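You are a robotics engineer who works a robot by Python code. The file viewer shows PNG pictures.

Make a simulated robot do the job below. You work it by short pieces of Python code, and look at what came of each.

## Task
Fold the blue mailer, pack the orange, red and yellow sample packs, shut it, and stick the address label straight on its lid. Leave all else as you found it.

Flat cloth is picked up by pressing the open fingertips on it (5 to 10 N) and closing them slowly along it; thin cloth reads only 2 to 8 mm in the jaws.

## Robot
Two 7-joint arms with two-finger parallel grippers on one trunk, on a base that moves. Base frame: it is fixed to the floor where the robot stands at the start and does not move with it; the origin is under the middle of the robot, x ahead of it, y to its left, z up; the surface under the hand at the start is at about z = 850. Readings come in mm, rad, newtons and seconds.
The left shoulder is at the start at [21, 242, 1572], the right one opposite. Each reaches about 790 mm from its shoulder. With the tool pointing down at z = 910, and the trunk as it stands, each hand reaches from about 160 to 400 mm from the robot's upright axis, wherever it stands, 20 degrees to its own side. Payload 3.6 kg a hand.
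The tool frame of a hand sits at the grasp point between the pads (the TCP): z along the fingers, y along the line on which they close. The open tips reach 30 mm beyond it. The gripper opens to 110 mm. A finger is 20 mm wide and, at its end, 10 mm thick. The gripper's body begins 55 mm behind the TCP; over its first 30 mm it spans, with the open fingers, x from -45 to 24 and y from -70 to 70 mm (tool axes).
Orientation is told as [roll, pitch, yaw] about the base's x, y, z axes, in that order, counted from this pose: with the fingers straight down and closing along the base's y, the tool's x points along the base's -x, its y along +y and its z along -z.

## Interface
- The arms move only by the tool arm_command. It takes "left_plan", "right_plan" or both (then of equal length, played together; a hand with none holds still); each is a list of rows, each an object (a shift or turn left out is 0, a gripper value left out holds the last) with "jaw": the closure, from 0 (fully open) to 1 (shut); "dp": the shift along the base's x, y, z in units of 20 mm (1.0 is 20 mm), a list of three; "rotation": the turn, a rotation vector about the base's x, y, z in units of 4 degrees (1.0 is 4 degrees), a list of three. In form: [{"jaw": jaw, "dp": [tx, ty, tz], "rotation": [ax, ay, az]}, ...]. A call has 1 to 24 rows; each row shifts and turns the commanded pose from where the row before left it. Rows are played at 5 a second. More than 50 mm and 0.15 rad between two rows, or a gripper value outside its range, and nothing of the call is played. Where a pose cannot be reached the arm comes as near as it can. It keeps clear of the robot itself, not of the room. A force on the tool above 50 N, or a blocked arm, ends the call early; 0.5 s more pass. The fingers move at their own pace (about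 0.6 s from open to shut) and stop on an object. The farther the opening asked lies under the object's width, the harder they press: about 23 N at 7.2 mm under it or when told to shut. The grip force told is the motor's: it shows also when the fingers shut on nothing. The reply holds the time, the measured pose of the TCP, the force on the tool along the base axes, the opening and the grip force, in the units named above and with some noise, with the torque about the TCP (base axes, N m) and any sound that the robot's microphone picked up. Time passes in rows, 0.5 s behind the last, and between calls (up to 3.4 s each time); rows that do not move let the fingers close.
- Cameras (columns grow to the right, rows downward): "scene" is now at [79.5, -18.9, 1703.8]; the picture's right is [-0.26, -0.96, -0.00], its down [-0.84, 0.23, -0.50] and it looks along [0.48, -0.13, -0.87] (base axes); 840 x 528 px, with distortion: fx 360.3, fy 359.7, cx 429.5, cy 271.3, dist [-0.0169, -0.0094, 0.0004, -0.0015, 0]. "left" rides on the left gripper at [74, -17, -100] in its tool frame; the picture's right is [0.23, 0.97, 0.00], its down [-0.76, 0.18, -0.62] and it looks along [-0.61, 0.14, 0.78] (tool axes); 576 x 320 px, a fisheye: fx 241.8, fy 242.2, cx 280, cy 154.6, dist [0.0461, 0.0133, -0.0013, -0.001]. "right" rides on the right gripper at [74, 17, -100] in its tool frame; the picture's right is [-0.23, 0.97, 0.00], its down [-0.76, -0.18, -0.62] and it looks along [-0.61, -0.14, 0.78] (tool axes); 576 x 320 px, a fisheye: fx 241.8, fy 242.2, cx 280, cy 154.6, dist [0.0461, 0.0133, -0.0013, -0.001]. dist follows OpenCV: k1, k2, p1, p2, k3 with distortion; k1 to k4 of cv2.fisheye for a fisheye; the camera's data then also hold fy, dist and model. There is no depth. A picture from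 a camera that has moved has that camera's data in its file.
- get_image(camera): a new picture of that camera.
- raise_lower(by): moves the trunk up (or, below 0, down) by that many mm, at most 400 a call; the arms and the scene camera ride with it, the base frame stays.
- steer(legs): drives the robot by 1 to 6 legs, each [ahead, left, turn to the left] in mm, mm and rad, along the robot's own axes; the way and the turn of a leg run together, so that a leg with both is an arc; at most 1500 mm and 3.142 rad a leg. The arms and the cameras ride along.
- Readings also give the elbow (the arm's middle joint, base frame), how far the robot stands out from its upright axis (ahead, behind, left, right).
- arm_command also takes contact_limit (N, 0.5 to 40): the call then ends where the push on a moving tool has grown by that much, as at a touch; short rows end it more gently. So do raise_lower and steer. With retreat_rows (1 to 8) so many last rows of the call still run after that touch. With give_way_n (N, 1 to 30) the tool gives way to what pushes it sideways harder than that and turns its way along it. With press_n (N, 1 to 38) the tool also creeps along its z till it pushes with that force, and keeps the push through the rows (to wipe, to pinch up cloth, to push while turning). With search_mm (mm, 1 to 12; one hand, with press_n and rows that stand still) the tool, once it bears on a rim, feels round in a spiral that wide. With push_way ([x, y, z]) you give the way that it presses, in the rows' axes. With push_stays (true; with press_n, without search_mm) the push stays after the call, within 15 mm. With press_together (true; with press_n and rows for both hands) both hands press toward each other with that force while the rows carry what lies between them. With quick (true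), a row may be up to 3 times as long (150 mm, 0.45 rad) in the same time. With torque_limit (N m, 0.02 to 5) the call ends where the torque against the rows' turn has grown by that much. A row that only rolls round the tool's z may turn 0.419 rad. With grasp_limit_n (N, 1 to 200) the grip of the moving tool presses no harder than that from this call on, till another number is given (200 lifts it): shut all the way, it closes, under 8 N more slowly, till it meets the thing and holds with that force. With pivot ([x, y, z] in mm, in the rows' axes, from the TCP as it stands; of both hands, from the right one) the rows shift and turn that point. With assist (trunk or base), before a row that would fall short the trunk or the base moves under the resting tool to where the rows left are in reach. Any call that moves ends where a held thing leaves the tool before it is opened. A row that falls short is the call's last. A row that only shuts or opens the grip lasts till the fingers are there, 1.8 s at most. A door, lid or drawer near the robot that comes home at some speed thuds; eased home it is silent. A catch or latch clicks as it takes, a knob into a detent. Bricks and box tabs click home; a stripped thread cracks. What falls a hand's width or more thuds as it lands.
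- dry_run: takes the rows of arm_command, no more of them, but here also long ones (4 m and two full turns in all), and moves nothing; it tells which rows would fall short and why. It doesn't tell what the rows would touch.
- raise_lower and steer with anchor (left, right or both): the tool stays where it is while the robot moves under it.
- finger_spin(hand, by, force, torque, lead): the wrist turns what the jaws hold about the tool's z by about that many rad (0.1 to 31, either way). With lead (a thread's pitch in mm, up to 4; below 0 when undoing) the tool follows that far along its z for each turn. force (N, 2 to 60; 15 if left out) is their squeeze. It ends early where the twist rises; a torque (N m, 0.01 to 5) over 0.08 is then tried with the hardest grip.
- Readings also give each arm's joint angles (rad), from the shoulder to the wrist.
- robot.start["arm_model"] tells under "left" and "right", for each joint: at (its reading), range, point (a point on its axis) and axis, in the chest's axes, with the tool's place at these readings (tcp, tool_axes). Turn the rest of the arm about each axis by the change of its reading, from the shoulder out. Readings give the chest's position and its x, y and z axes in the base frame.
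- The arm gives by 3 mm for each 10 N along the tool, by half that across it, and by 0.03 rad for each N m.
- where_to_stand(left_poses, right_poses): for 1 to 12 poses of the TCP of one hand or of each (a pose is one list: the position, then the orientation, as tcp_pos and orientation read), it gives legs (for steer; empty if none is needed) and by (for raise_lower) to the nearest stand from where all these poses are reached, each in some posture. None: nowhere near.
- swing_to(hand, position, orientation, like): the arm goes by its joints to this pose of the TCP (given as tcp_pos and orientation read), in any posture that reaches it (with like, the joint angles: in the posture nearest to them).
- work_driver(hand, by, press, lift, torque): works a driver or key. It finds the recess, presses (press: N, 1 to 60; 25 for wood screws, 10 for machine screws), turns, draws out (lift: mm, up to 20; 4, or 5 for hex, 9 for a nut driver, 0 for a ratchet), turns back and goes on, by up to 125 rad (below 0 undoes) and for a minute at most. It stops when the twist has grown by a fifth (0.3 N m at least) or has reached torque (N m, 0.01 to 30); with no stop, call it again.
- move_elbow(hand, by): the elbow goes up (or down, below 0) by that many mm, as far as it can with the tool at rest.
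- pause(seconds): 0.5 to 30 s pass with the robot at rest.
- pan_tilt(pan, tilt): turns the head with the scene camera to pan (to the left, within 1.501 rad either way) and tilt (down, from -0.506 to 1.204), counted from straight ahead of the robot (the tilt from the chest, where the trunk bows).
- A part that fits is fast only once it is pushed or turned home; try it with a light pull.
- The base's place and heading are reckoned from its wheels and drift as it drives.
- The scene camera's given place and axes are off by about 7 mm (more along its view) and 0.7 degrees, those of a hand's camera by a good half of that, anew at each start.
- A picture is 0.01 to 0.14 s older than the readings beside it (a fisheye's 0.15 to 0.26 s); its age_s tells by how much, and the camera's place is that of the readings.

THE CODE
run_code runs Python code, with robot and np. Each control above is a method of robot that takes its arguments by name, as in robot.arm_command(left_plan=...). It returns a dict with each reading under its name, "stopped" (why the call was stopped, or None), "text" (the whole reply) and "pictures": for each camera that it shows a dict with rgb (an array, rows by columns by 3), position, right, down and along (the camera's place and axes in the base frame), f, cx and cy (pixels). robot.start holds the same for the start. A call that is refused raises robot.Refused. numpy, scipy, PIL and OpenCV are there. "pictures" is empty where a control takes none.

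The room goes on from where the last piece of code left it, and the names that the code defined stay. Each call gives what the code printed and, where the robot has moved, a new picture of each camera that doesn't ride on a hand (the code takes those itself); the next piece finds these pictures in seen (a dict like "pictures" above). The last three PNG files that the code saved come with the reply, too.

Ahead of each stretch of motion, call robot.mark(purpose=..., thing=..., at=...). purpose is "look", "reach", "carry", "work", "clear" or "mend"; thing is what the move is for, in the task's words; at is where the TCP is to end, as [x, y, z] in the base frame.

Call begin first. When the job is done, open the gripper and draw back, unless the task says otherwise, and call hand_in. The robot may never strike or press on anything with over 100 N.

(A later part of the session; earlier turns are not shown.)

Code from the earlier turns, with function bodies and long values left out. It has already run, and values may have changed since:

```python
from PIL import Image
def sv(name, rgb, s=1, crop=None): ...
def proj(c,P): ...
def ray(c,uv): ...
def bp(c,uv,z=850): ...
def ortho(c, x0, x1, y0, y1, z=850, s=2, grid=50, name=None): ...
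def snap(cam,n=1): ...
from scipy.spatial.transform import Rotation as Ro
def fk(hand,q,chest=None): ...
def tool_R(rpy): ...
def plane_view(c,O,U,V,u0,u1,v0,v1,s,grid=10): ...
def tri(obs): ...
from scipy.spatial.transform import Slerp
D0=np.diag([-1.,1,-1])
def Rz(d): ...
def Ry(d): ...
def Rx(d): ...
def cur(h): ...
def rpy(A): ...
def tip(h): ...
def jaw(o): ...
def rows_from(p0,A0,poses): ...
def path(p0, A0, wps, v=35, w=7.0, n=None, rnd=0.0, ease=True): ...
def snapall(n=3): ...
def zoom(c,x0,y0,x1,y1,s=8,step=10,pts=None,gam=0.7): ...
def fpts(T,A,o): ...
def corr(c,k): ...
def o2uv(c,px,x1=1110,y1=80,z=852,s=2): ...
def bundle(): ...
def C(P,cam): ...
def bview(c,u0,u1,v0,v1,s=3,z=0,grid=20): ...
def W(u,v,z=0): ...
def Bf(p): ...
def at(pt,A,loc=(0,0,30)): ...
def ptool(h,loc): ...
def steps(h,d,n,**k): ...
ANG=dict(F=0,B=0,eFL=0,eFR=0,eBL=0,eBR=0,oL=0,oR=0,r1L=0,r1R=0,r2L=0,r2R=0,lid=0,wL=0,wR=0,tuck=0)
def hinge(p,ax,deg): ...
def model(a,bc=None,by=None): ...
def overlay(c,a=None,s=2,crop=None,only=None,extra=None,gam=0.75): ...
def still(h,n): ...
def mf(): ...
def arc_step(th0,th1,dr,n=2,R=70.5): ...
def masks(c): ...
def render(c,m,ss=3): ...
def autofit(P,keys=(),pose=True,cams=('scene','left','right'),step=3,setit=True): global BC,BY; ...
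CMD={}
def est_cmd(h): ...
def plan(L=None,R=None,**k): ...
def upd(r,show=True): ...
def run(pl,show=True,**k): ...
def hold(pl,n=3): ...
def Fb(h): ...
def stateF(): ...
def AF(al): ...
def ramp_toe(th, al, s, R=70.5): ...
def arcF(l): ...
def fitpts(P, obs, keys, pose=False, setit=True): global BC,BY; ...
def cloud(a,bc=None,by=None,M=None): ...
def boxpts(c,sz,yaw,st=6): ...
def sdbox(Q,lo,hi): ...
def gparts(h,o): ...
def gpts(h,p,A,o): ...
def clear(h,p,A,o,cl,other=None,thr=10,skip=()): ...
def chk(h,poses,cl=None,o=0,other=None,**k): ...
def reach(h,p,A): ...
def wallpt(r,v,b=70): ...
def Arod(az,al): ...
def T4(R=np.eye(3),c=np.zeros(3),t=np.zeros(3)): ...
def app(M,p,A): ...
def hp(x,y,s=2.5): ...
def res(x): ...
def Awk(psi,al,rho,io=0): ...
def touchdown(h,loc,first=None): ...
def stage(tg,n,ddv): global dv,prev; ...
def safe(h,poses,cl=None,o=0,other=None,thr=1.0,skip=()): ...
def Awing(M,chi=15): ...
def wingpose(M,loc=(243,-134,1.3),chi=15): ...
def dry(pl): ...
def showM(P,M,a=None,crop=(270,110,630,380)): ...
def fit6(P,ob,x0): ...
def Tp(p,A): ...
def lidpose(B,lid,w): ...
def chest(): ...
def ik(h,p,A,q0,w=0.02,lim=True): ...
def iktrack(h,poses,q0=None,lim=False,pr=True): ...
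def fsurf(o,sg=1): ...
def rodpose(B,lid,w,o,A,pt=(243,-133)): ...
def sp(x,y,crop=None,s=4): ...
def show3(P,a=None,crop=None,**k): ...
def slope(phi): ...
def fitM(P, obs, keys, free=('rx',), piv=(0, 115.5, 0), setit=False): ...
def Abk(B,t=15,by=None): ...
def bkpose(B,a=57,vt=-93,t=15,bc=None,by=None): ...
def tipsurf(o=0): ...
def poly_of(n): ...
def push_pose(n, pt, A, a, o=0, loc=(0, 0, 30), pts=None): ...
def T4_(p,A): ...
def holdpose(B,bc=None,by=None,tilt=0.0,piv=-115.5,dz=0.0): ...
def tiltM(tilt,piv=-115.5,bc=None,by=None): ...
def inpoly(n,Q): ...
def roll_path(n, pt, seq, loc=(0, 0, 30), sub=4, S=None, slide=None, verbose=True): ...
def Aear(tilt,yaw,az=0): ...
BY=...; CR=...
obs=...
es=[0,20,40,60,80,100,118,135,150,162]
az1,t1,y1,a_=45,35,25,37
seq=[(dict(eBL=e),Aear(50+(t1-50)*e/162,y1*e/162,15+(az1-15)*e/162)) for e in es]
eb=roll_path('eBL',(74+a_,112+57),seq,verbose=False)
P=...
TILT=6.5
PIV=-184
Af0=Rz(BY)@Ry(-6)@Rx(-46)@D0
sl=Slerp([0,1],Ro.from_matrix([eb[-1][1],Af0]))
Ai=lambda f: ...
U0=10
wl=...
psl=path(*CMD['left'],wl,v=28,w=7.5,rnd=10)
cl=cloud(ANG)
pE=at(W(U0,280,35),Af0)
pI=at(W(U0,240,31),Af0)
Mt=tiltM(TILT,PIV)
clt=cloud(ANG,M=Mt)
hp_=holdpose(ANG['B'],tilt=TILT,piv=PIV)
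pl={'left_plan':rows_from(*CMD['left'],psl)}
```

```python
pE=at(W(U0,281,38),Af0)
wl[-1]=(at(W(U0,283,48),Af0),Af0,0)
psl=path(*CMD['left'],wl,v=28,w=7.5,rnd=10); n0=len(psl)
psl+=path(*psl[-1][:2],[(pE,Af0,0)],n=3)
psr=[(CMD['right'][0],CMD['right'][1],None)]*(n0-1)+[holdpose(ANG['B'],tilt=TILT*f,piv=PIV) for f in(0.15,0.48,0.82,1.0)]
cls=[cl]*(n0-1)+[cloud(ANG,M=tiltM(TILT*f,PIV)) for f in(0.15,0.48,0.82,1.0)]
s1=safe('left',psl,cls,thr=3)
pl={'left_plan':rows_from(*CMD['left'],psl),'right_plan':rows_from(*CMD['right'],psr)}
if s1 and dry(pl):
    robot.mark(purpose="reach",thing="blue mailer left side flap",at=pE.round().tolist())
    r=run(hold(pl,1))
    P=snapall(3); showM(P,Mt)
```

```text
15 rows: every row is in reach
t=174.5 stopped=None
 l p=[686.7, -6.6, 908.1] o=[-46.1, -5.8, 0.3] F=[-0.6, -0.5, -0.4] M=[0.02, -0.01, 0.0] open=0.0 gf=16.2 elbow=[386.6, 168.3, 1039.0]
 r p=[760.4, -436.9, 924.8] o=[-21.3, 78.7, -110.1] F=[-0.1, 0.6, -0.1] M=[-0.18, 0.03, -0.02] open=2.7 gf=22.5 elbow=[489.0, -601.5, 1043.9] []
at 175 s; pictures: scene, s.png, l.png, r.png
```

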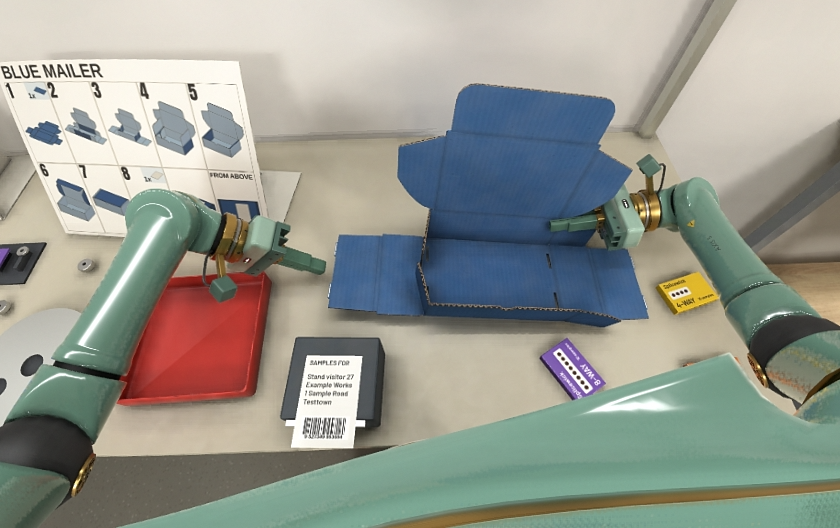

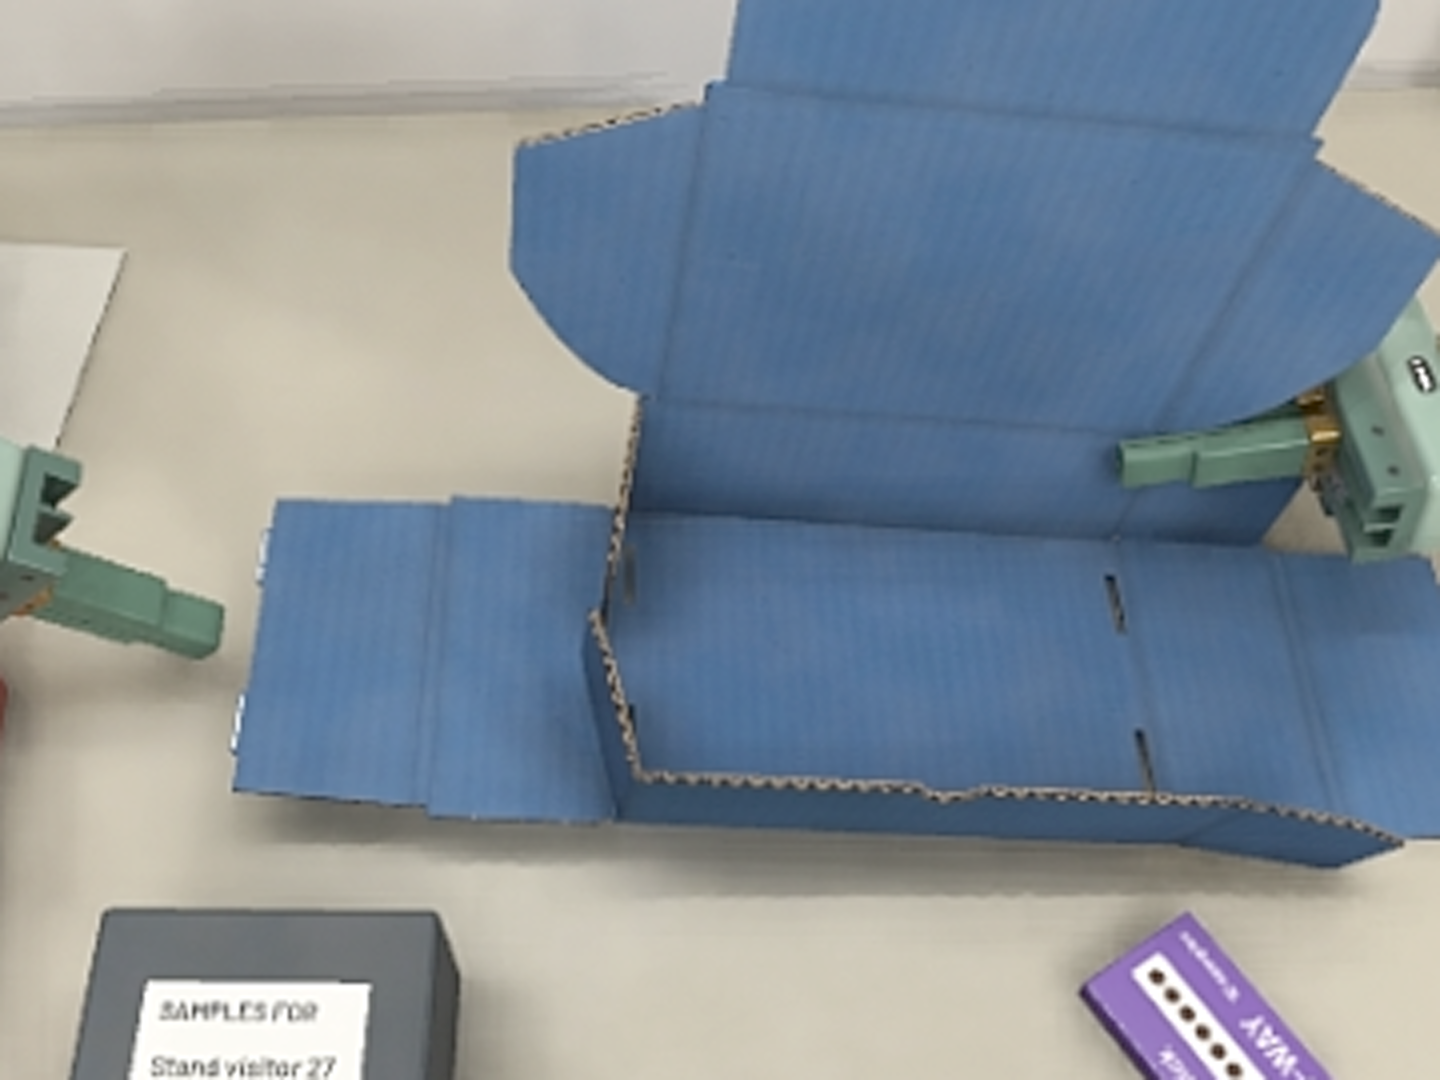

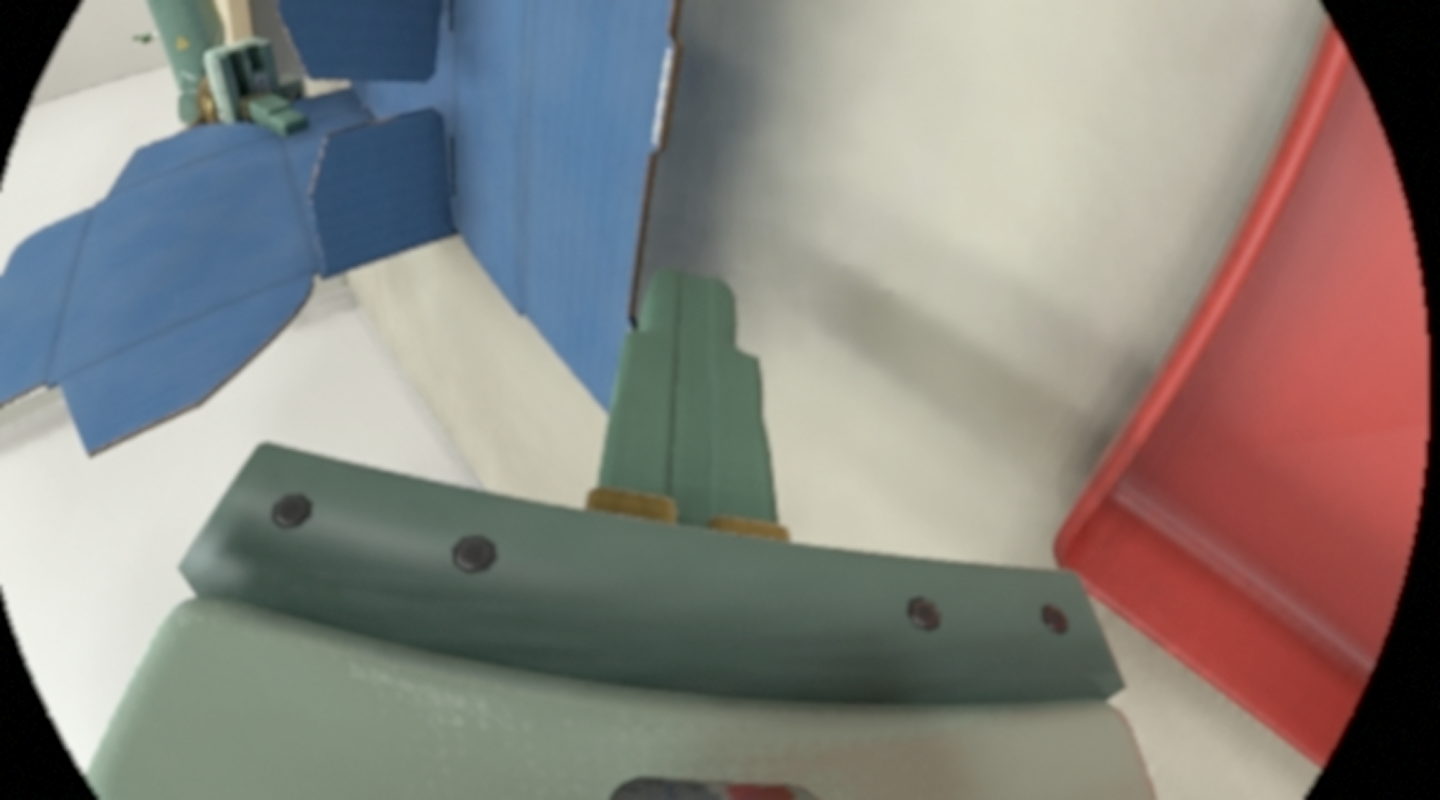

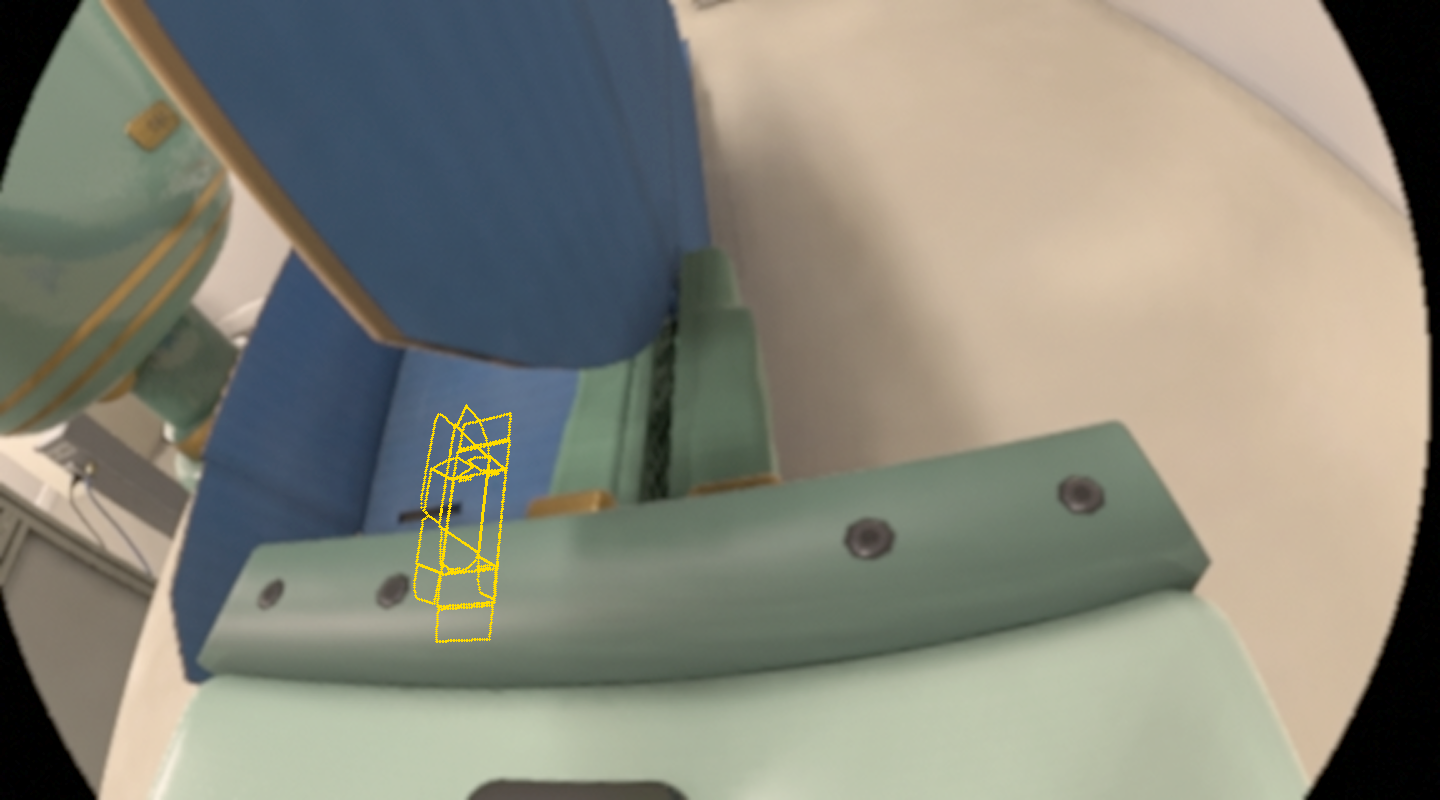

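```python
def showW(P,M=None,a=None,crop=None,cams=('scene','left','right')):
    M=np.eye(4) if M is None else M; m=model(a or ANG); crop=tuple(crop or CR)
    from PIL import ImageDraw
    for cam in cams:
        c=C(P,cam); s=4 if cam=='scene' else 2.5; cr=crop if cam=='scene' else (0,0,576,320)
        im=Image.fromarray(c['rgb']).crop(cr).resize((int((cr[2]-cr[0])*s),int((cr[3]-cr[1])*s)),Image.BICUBIC); d=ImageDraw.Draw(im)
        for n,Q in m.items():
            Q=Q@M[:3,:3].T+M[:3,3]
            for a_,b_ in zip(Q,np.roll(Q,-1,0)):
                L_=np.linspace(a_,b_,max(2,int(np.linalg.norm(b_-a_)/4))); L_=L_[((L_-c['position'])@c['along'])>5]
                if not len(L_): continue
                for x,y in (proj(c,L_)+0.5-cr[:2])*s: d.ellipse([x-1,y-1,x+1,y+1],fill=(255,230,0))
        im.save(cam[0]+'.png')
c0=(230,110)
obs=[('scene',sp(277,499,c0),'iL',(68,262)),('scene',sp(233,790,c0),'iL',(-68,262)),('scene',sp(452,496,c0),'oL',(74.5,187)),('scene',sp(428,815,c0),'oL',(-74.5,187)),('scene',sp(596,612,c0),'eFL',(-127,181)),('scene',sp(638,775,c0),'F',(-143,112)),('scene',sp(1403,843,c0),'eFR',(-127,-181)),
('scene',sp(516,147,c0),'wL',(262,166)),('scene',sp(706,82,c0),'lid',(289,105)),('scene',sp(1322,139,c0),'lid',(289,-105)),
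('left',hp(655,152),'iL',(-68,262),(68,262)),('left',hp(640,260),'iL',(-68,262),(68,262)),('left',hp(522,316),'oL',(74.5,187)),('left',hp(457,234),'base',(74,114)),('left',hp(324,133),'eBL',(127,181)),('left',hp(441,111),'eBL',(77,181)),('left',hp(432,78),'eFL',(-77,181)),('left',hp(310,77),'eFL',(-127,181)),('left',hp(91,455),'wL',(262,166))]
a,M=fitM(P,obs,['F','eFL','eBL','B','lid'],free=('rx','ry','rz','tu','tv'),piv=(0,PIV,0))
print(Bf((M@np.r_[W(U0,262,0),1])[:3])); showW(P,M,a)
```

```text
fit {'rx': 10.0, 'ry': 4.5, 'rz': 0.5, 'tu': -22.6, 'tv': 56.7} {'F': 90.4, 'eFL': 71.9, 'eBL': 69.6, 'B': 101.6, 'lid': -37.1} [  2.6   3.   -3.9   4.    6.    5.2   0.8   5.3   1.3   0.9   4.9  -5.3
  10.9   2.9   8.   -8.5   7.9  -6.7  -0.8   1.2  -0.6   3.    0.2  23.6
   1.4  10.1  -1.8  -5.   16.6   2.1   1.2  -5.3 -17.2  10.7  -1.9  46.7]
[-10.220523   312.04471979  76.222812  ]
at 175 s; pictures: s.png, l.png, r.png
```

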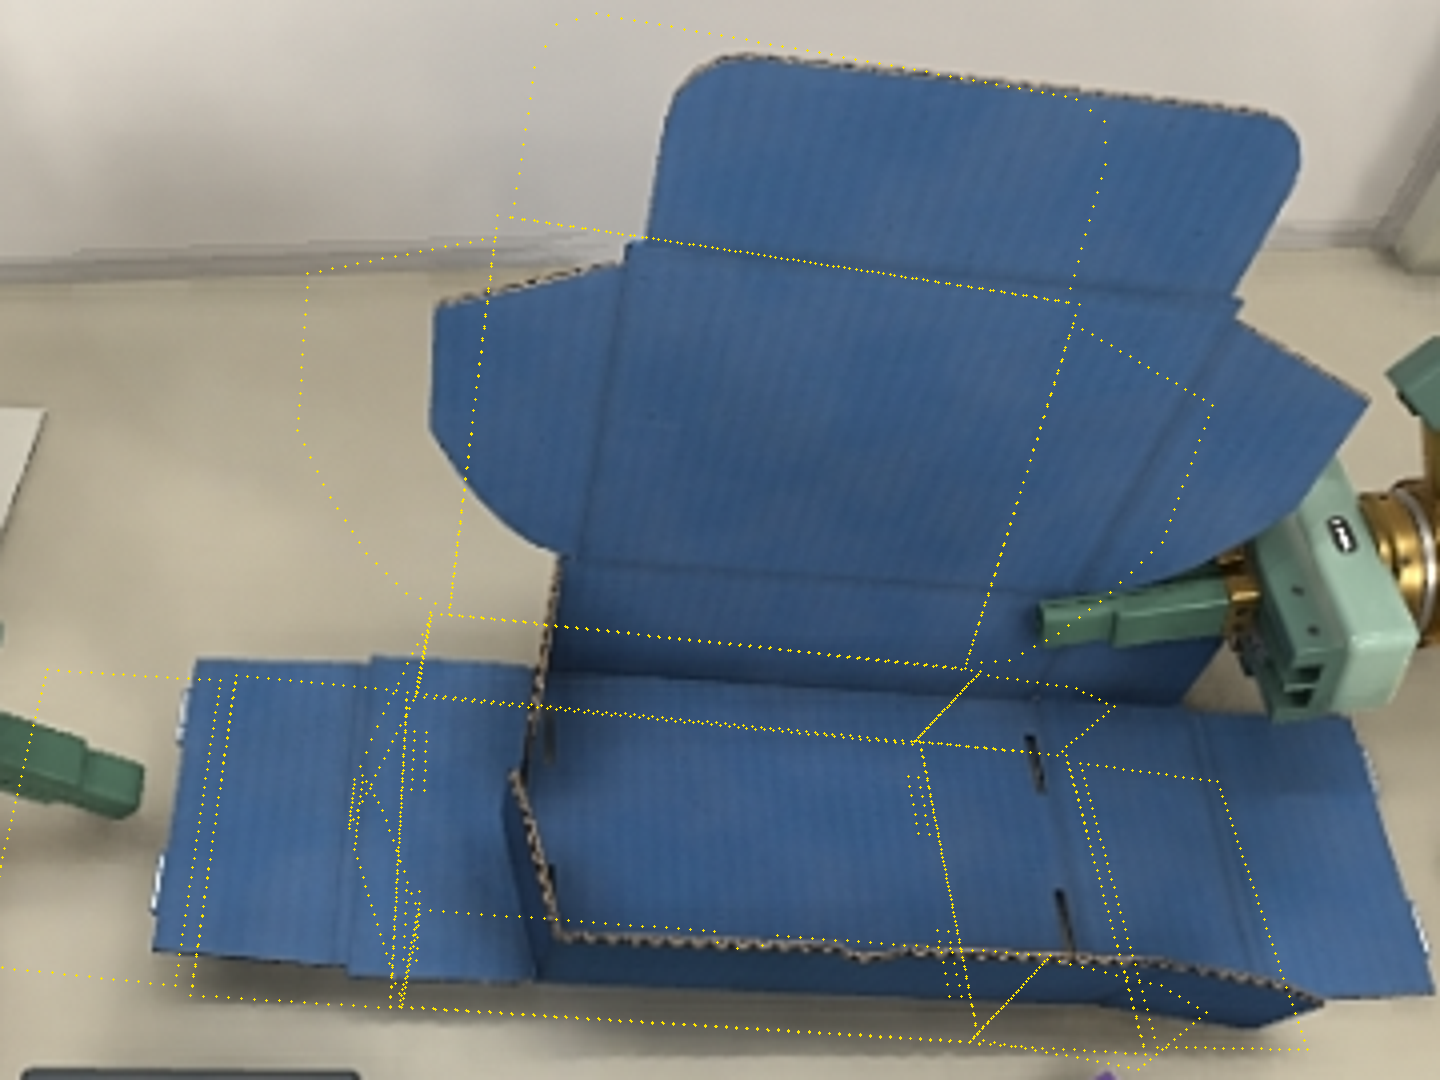

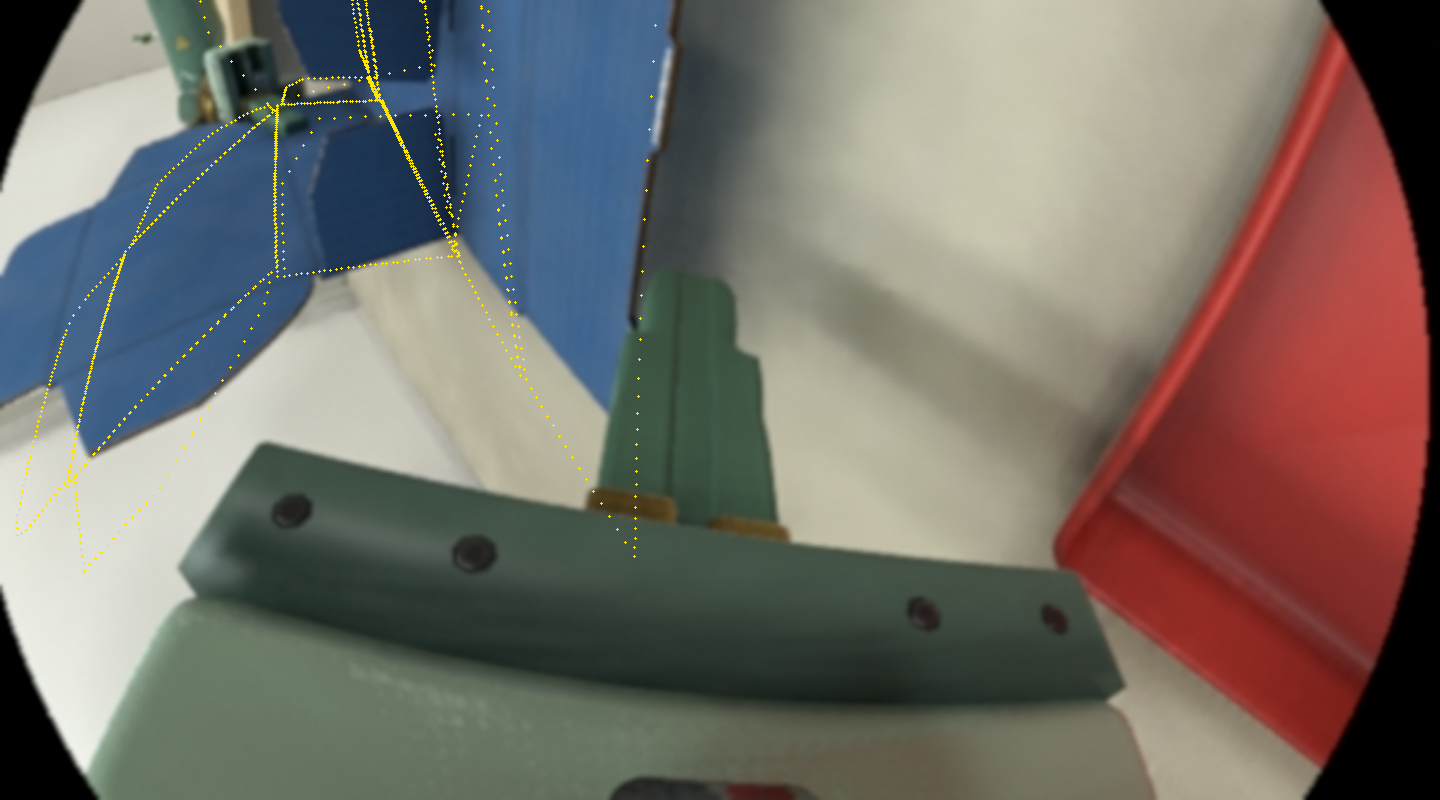

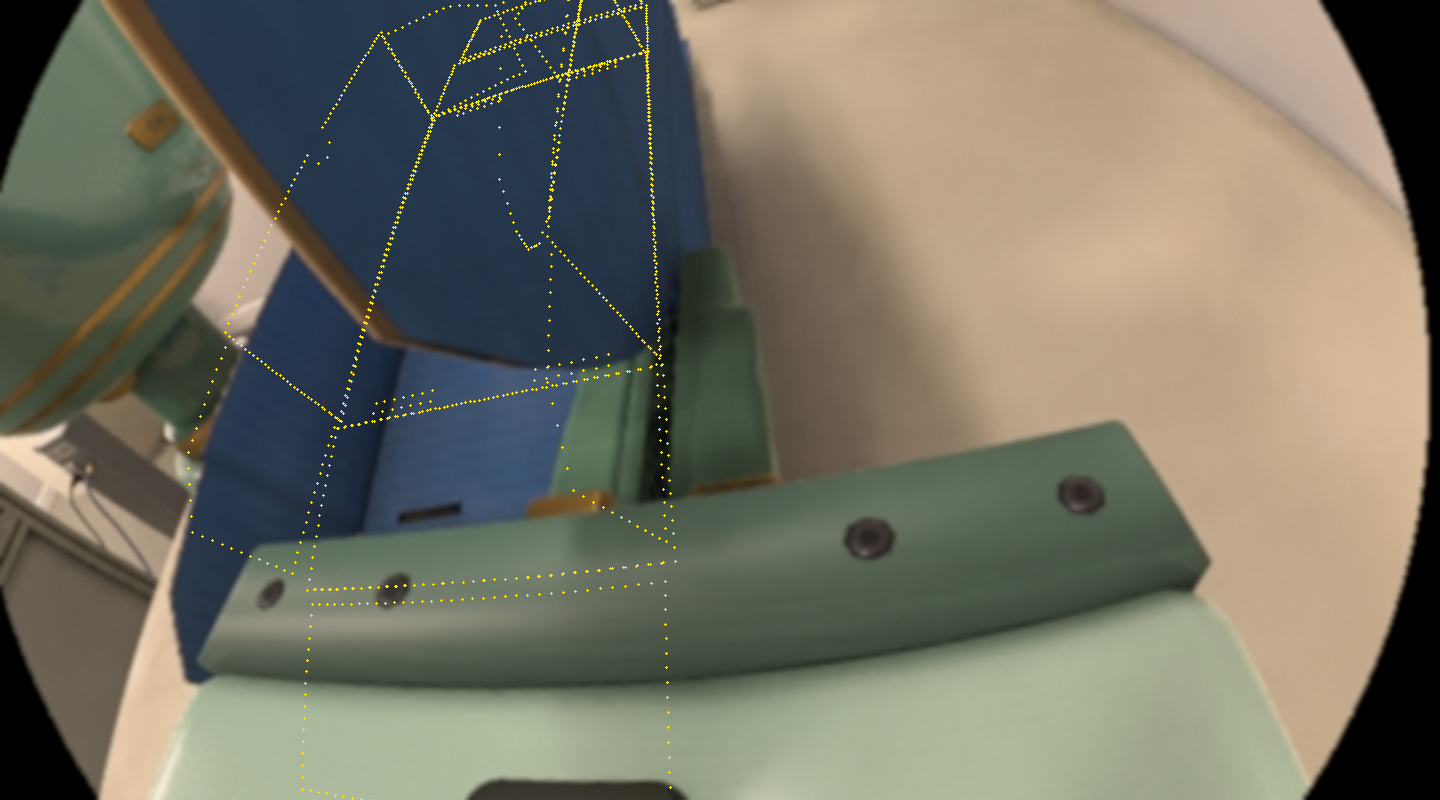

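```python
obs=[(o[0],o[1]+[40,0],*o[2:]) if o[0]=='scene' else o for o in obs]
a,M=fitM(P,obs,['F','eFL','eBL','B','lid'],free=('rx','ry','rz','tu','tv'),piv=(0,PIV,0))
print(Bf((M@np.r_[W(U0,262,0),1])[:3])); showW(P,M,a,cams=('scene','left'))
```

```text
fit {'rx': 4.4, 'ry': -0.9, 'rz': -1.8, 'tu': -6.9, 'tv': -1.1} {'F': 82.7, 'eFL': 78.5, 'eBL': 83.6, 'B': 86.9, 'lid': -6.0} [ 2.8  2.4  1.7  1.   2.2  2.8  0.4  1.   0.7  1.4 -1.5  0.9 -0.   2.7
 -0.9  0.3 -1.6  2.1 -1.9  1.2 -1.  -1.7 -2.3  1.  -0.5  1.1  0.3  0.6
  0.1 -0.9  0.7  2.6 -0.4  4.  -0.1  6.9]
[ 16.39393316 259.09857273  34.56939866]
at 175 s; pictures: s.png, l.png
```

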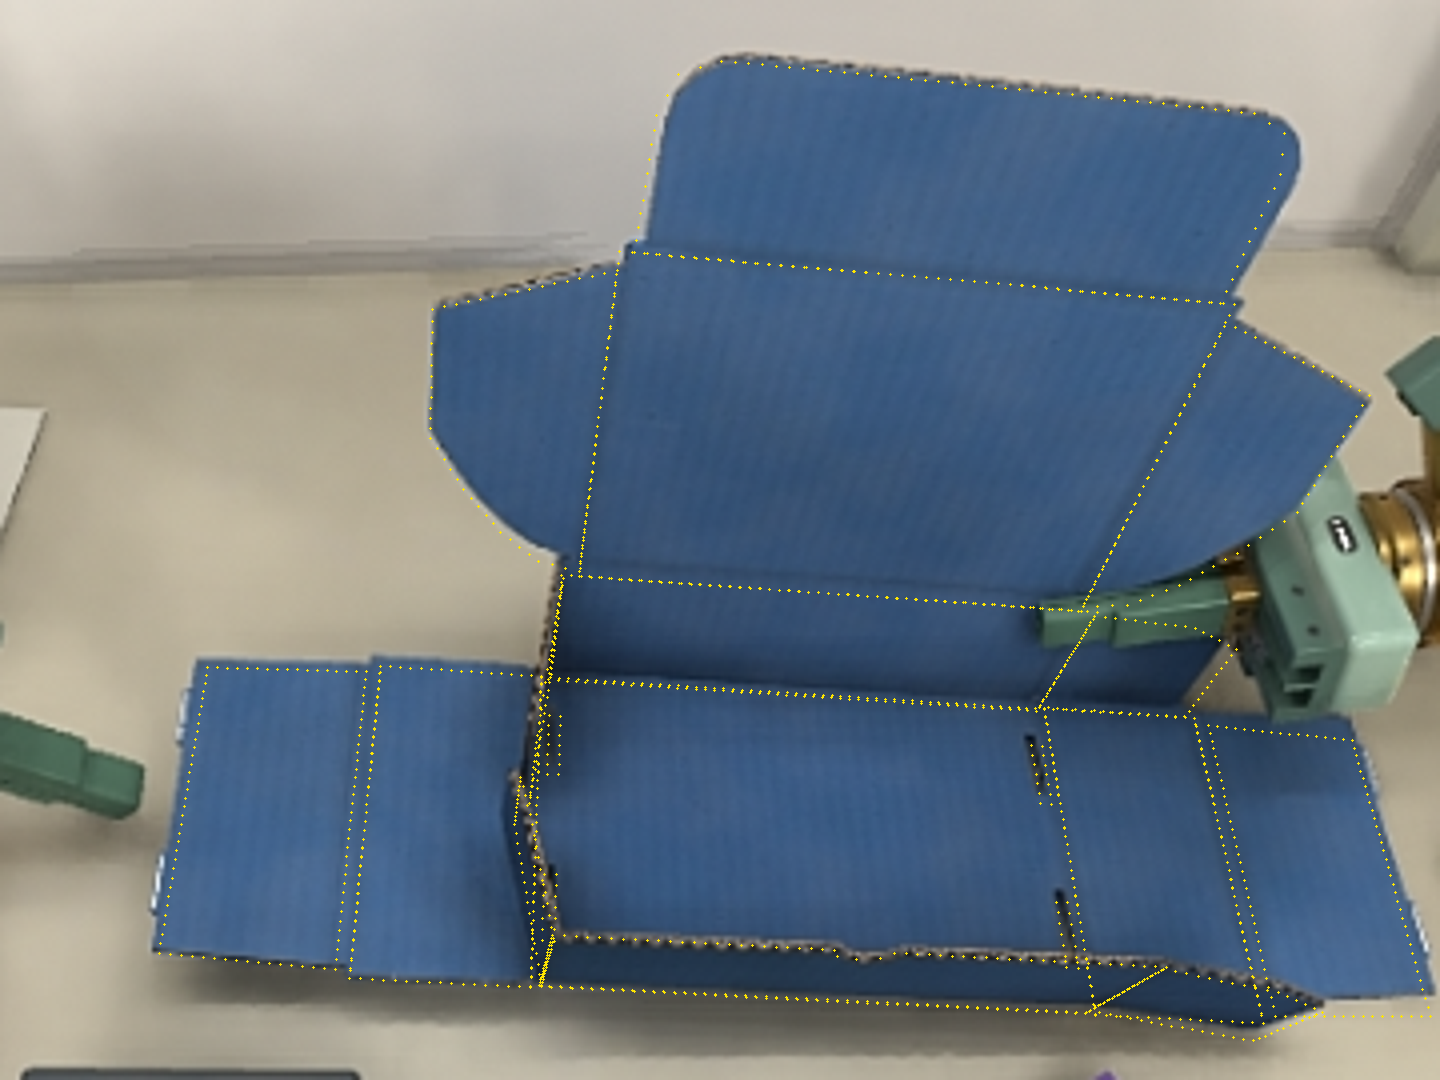

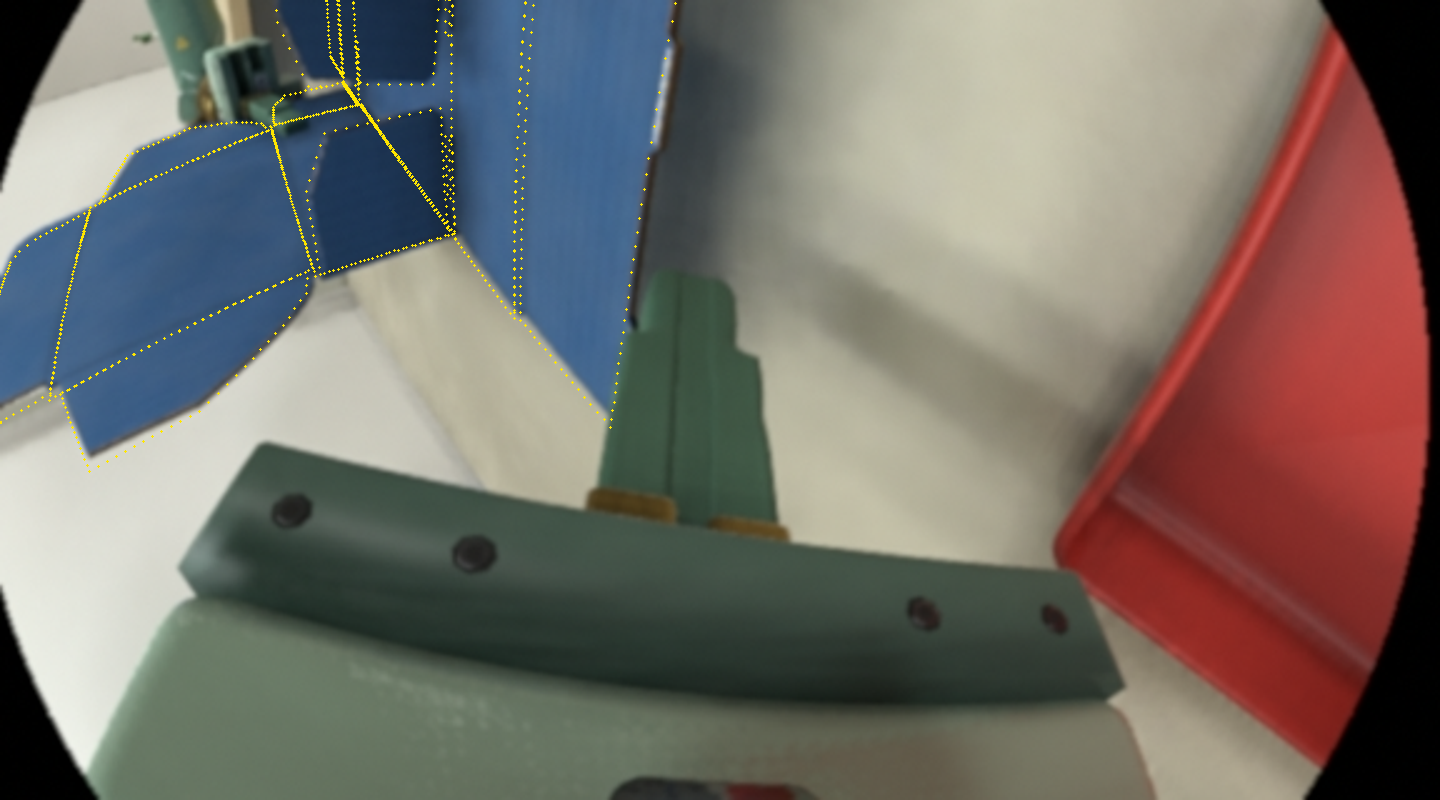

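```python
obs2=obs+[('scene',sp(1030,736),'base',(54,-109)),('scene',sp(1042,792),'base',(24,-109)),('scene',sp(1060,892),'base',(-24,-109)),('right',hp(400,519),'base',(-54,-109)),('right',hp(461,508),'base',(-24,-109)),('scene',sp(1258,1027),'eFR',(-77,-181))]
a,M=fitM(P,obs2,['F','eFL','eBL','B','lid','oL'],free=('rx','ry','rz','tu','tv','tz'),piv=(0,PIV,0))
model(a); print(Bf((M@model.TM['iL']@[U0,262,0,1])[:3]))
print(Bf(np.array(tri([(C(P,'left'),hp(657,145)),(C(P,'scene'),sp(161,858))])[0] if isinstance(tri([(C(P,'left'),hp(657,145)),(C(P,'scene'),sp(161,858))]),tuple) else tri([(C(P,'left'),hp(657,145)),(C(P,'scene'),sp(161,858))]))))
showW(P,M,a,cams=('scene','left'))
```

```text
fit {'rx': 4.9, 'ry': -0.6, 'rz': -0.9, 'tu': -1.9, 'tv': -0.3, 'tz': -1.3} {'F': 82.4, 'eFL': 77.3, 'eBL': 84.5, 'B': 87.9, 'lid': -6.5, 'oL': -1.1} [ 1.8  3.2  1.7  1.8  1.2  2.9  0.6  0.9 -0.1  0.5 -0.7 -0.2 -0.5 -0.2
 -1.2  0.1 -1.7  1.7 -3.   0.3 -0.3 -0.4 -1.5  1.7 -0.5  2.4  0.3  0.3
  0.  -0.5 -0.2  3.6 -1.8  5.2 -1.5  7.   0.2  1.1 -0.2  1.4 -0.3  0.8
 -0.6  4.6 -0.3  5.5 -1.7  1.2]
[ 15.11915013 259.99666634  34.04003274]
[-23.83362474 264.59336821  39.8       ]
at 175 s; pictures: s.png, l.png
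```

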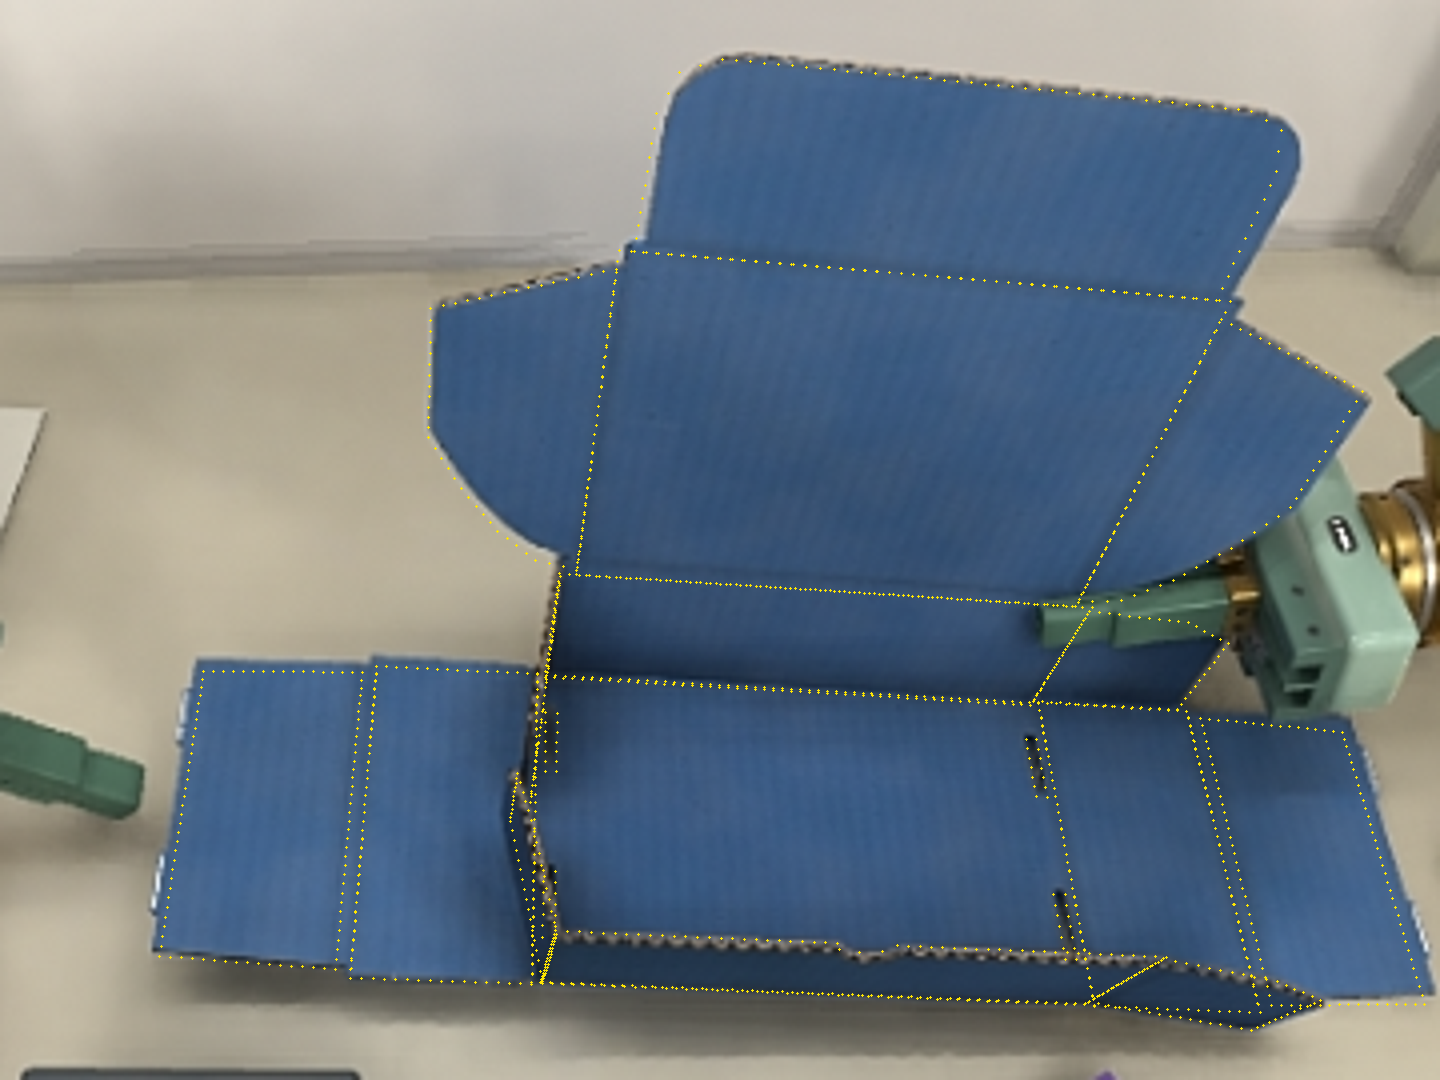

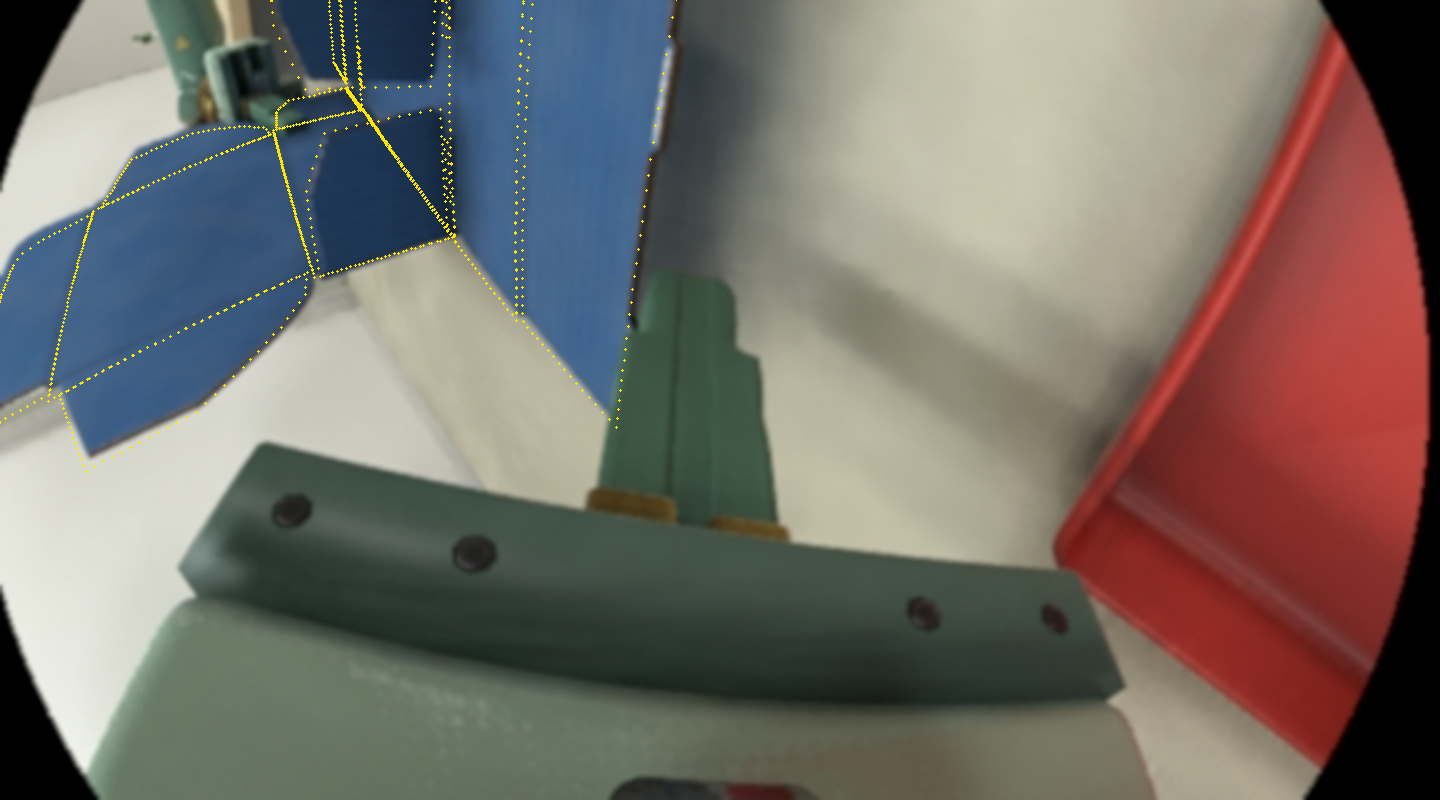

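```python
ANG.update(F=81.5,eFL=76.5,eBL=84)
def Afl(al,lean=6): return Rz(BY)@Ry(-lean)@Rx(-(90-al))@D0
seq1=[(dict(oL=o,r1L=r,r2L=r),Afl(al)) for o,r,al in[(16,5,44),(26,5,44),(37,4,44),(50,4,44),(63,4,46),(76,4,50),(88,4,56)]]
f1=roll_path('iL',(U0,262),seq1,loc=(0,-10,7),slide=[(0,0,0),(0,0,0),(0,0,0),(0,1,0),(0,1,0),(0,1,0)])
chk('left',[o[:3] for o in f1],[cloud(o[3]) for o in f1],thr=8,skip=[(a,'iL') for a in('f+','f-')])
ent=[(at(W(U0,272,37),Af0),Af0,0),(at(W(U0,258,33),Af0),Af0,0),(at(W(U0,249,30),Af0),Af0,0)]
M9=tiltM(7.3,PIV)
chk('left',ent,cloud(dict(ANG,oL=-1),M=M9),thr=12); print(Bf((M9@np.r_[W(0,262,-2),1])[:3]))
hp_=holdpose(ANG['B'],tilt=9,piv=PIV); print(clear('right',hp_[0],hp_[1],3,{},thr=25))
```

```text
{'oL': 16, 'r1L': 5, 'r2L': 5} tip [ 12. 243.  29.] q [ 20. 261.] c [-10. -10.   8.]
{'oL': 26, 'r1L': 5, 'r2L': 5} tip [ 12. 233.  52.] q [ 20. 261.] c [-10. -10.   8.]
{'oL': 37, 'r1L': 4, 'r2L': 4} tip [ 12. 218.  72.] q [ 21. 242.] c [-10. -10.  27.]
{'oL': 50, 'r1L': 4, 'r2L': 4} tip [ 12. 198.  92.] q [ 22. 240.] c [-10. -10.  30.]
{'oL': 63, 'r1L': 4, 'r2L': 4} tip [ 12. 175. 108.] q [ 20. 240.] c [ -9. -10.  30.]
{'oL': 76, 'r1L': 4, 'r2L': 4} tip [ 12. 148. 118.] q [ 16. 241.] c [ -4. -10.  30.]
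{'oL': 88, 'r1L': 4, 'r2L': 4} tip [ 12. 123. 122.] q [  7. 241.] c [  4. -10.  30.]
  left 0 ['t-/iL 6']
  left 1 ['t-/iL 6']
  left 2 ['t-/iL 6']
  left 3 ['t-/iL 7']
  left 0 ['body/tray 6', 'f-/iL 12']
  left 1 ['body/tray 11', 'f-/iL 5']
  left 2 ['f+/iL 11', 'f-/iL 1', 't-/iL 5']
[5.43527964e-14 2.58639051e+02 5.46870266e+01]
[]
at 175 s; pictures: none, as the robot has not moved
```

```python
psr=[holdpose(ANG['B'],tilt=t,piv=PIV) for t in(7.8,9.2,9.2,9.2,9.2)]
psl=[(CMD['left'][0],Af0,0),(at(W(U0,277,37.5),Af0),Af0,0),(at(W(U0,269,35),Af0),Af0,0),(at(W(U0,258,31.5),Af0),Af0,0),(at(W(U0,249,29.5),Af0),Af0,0)]
pl={'left_plan':rows_from(*CMD['left'],psl),'right_plan':rows_from(*CMD['right'],psr)}
if dry(pl):
    r=run(hold(pl,1))
    P=snapall(3); showW(P,M9,dict(ANG,oL=-1),cams=('scene','left'))
```

```text
5 rows: every row is in reach
t=176.2 stopped=None
 l p=[686.6, -39.4, 899.9] o=[-46.2, -5.8, 0.4] F=[0.3, 0.4, -0.8] M=[0.01, 0.01, 0.04] open=0.0 gf=16.7 elbow=[387.8, 151.2, 1032.2]
 r p=[760.8, -441.7, 927.9] o=[-26.8, 81.2, -115.6] F=[0.1, -0.8, 0.8] M=[-0.16, 0.05, -0.04] open=2.7 gf=23.0 elbow=[490.0, -600.7, 1043.5] []
at 176 s; pictures: scene, s.png, l.png
```

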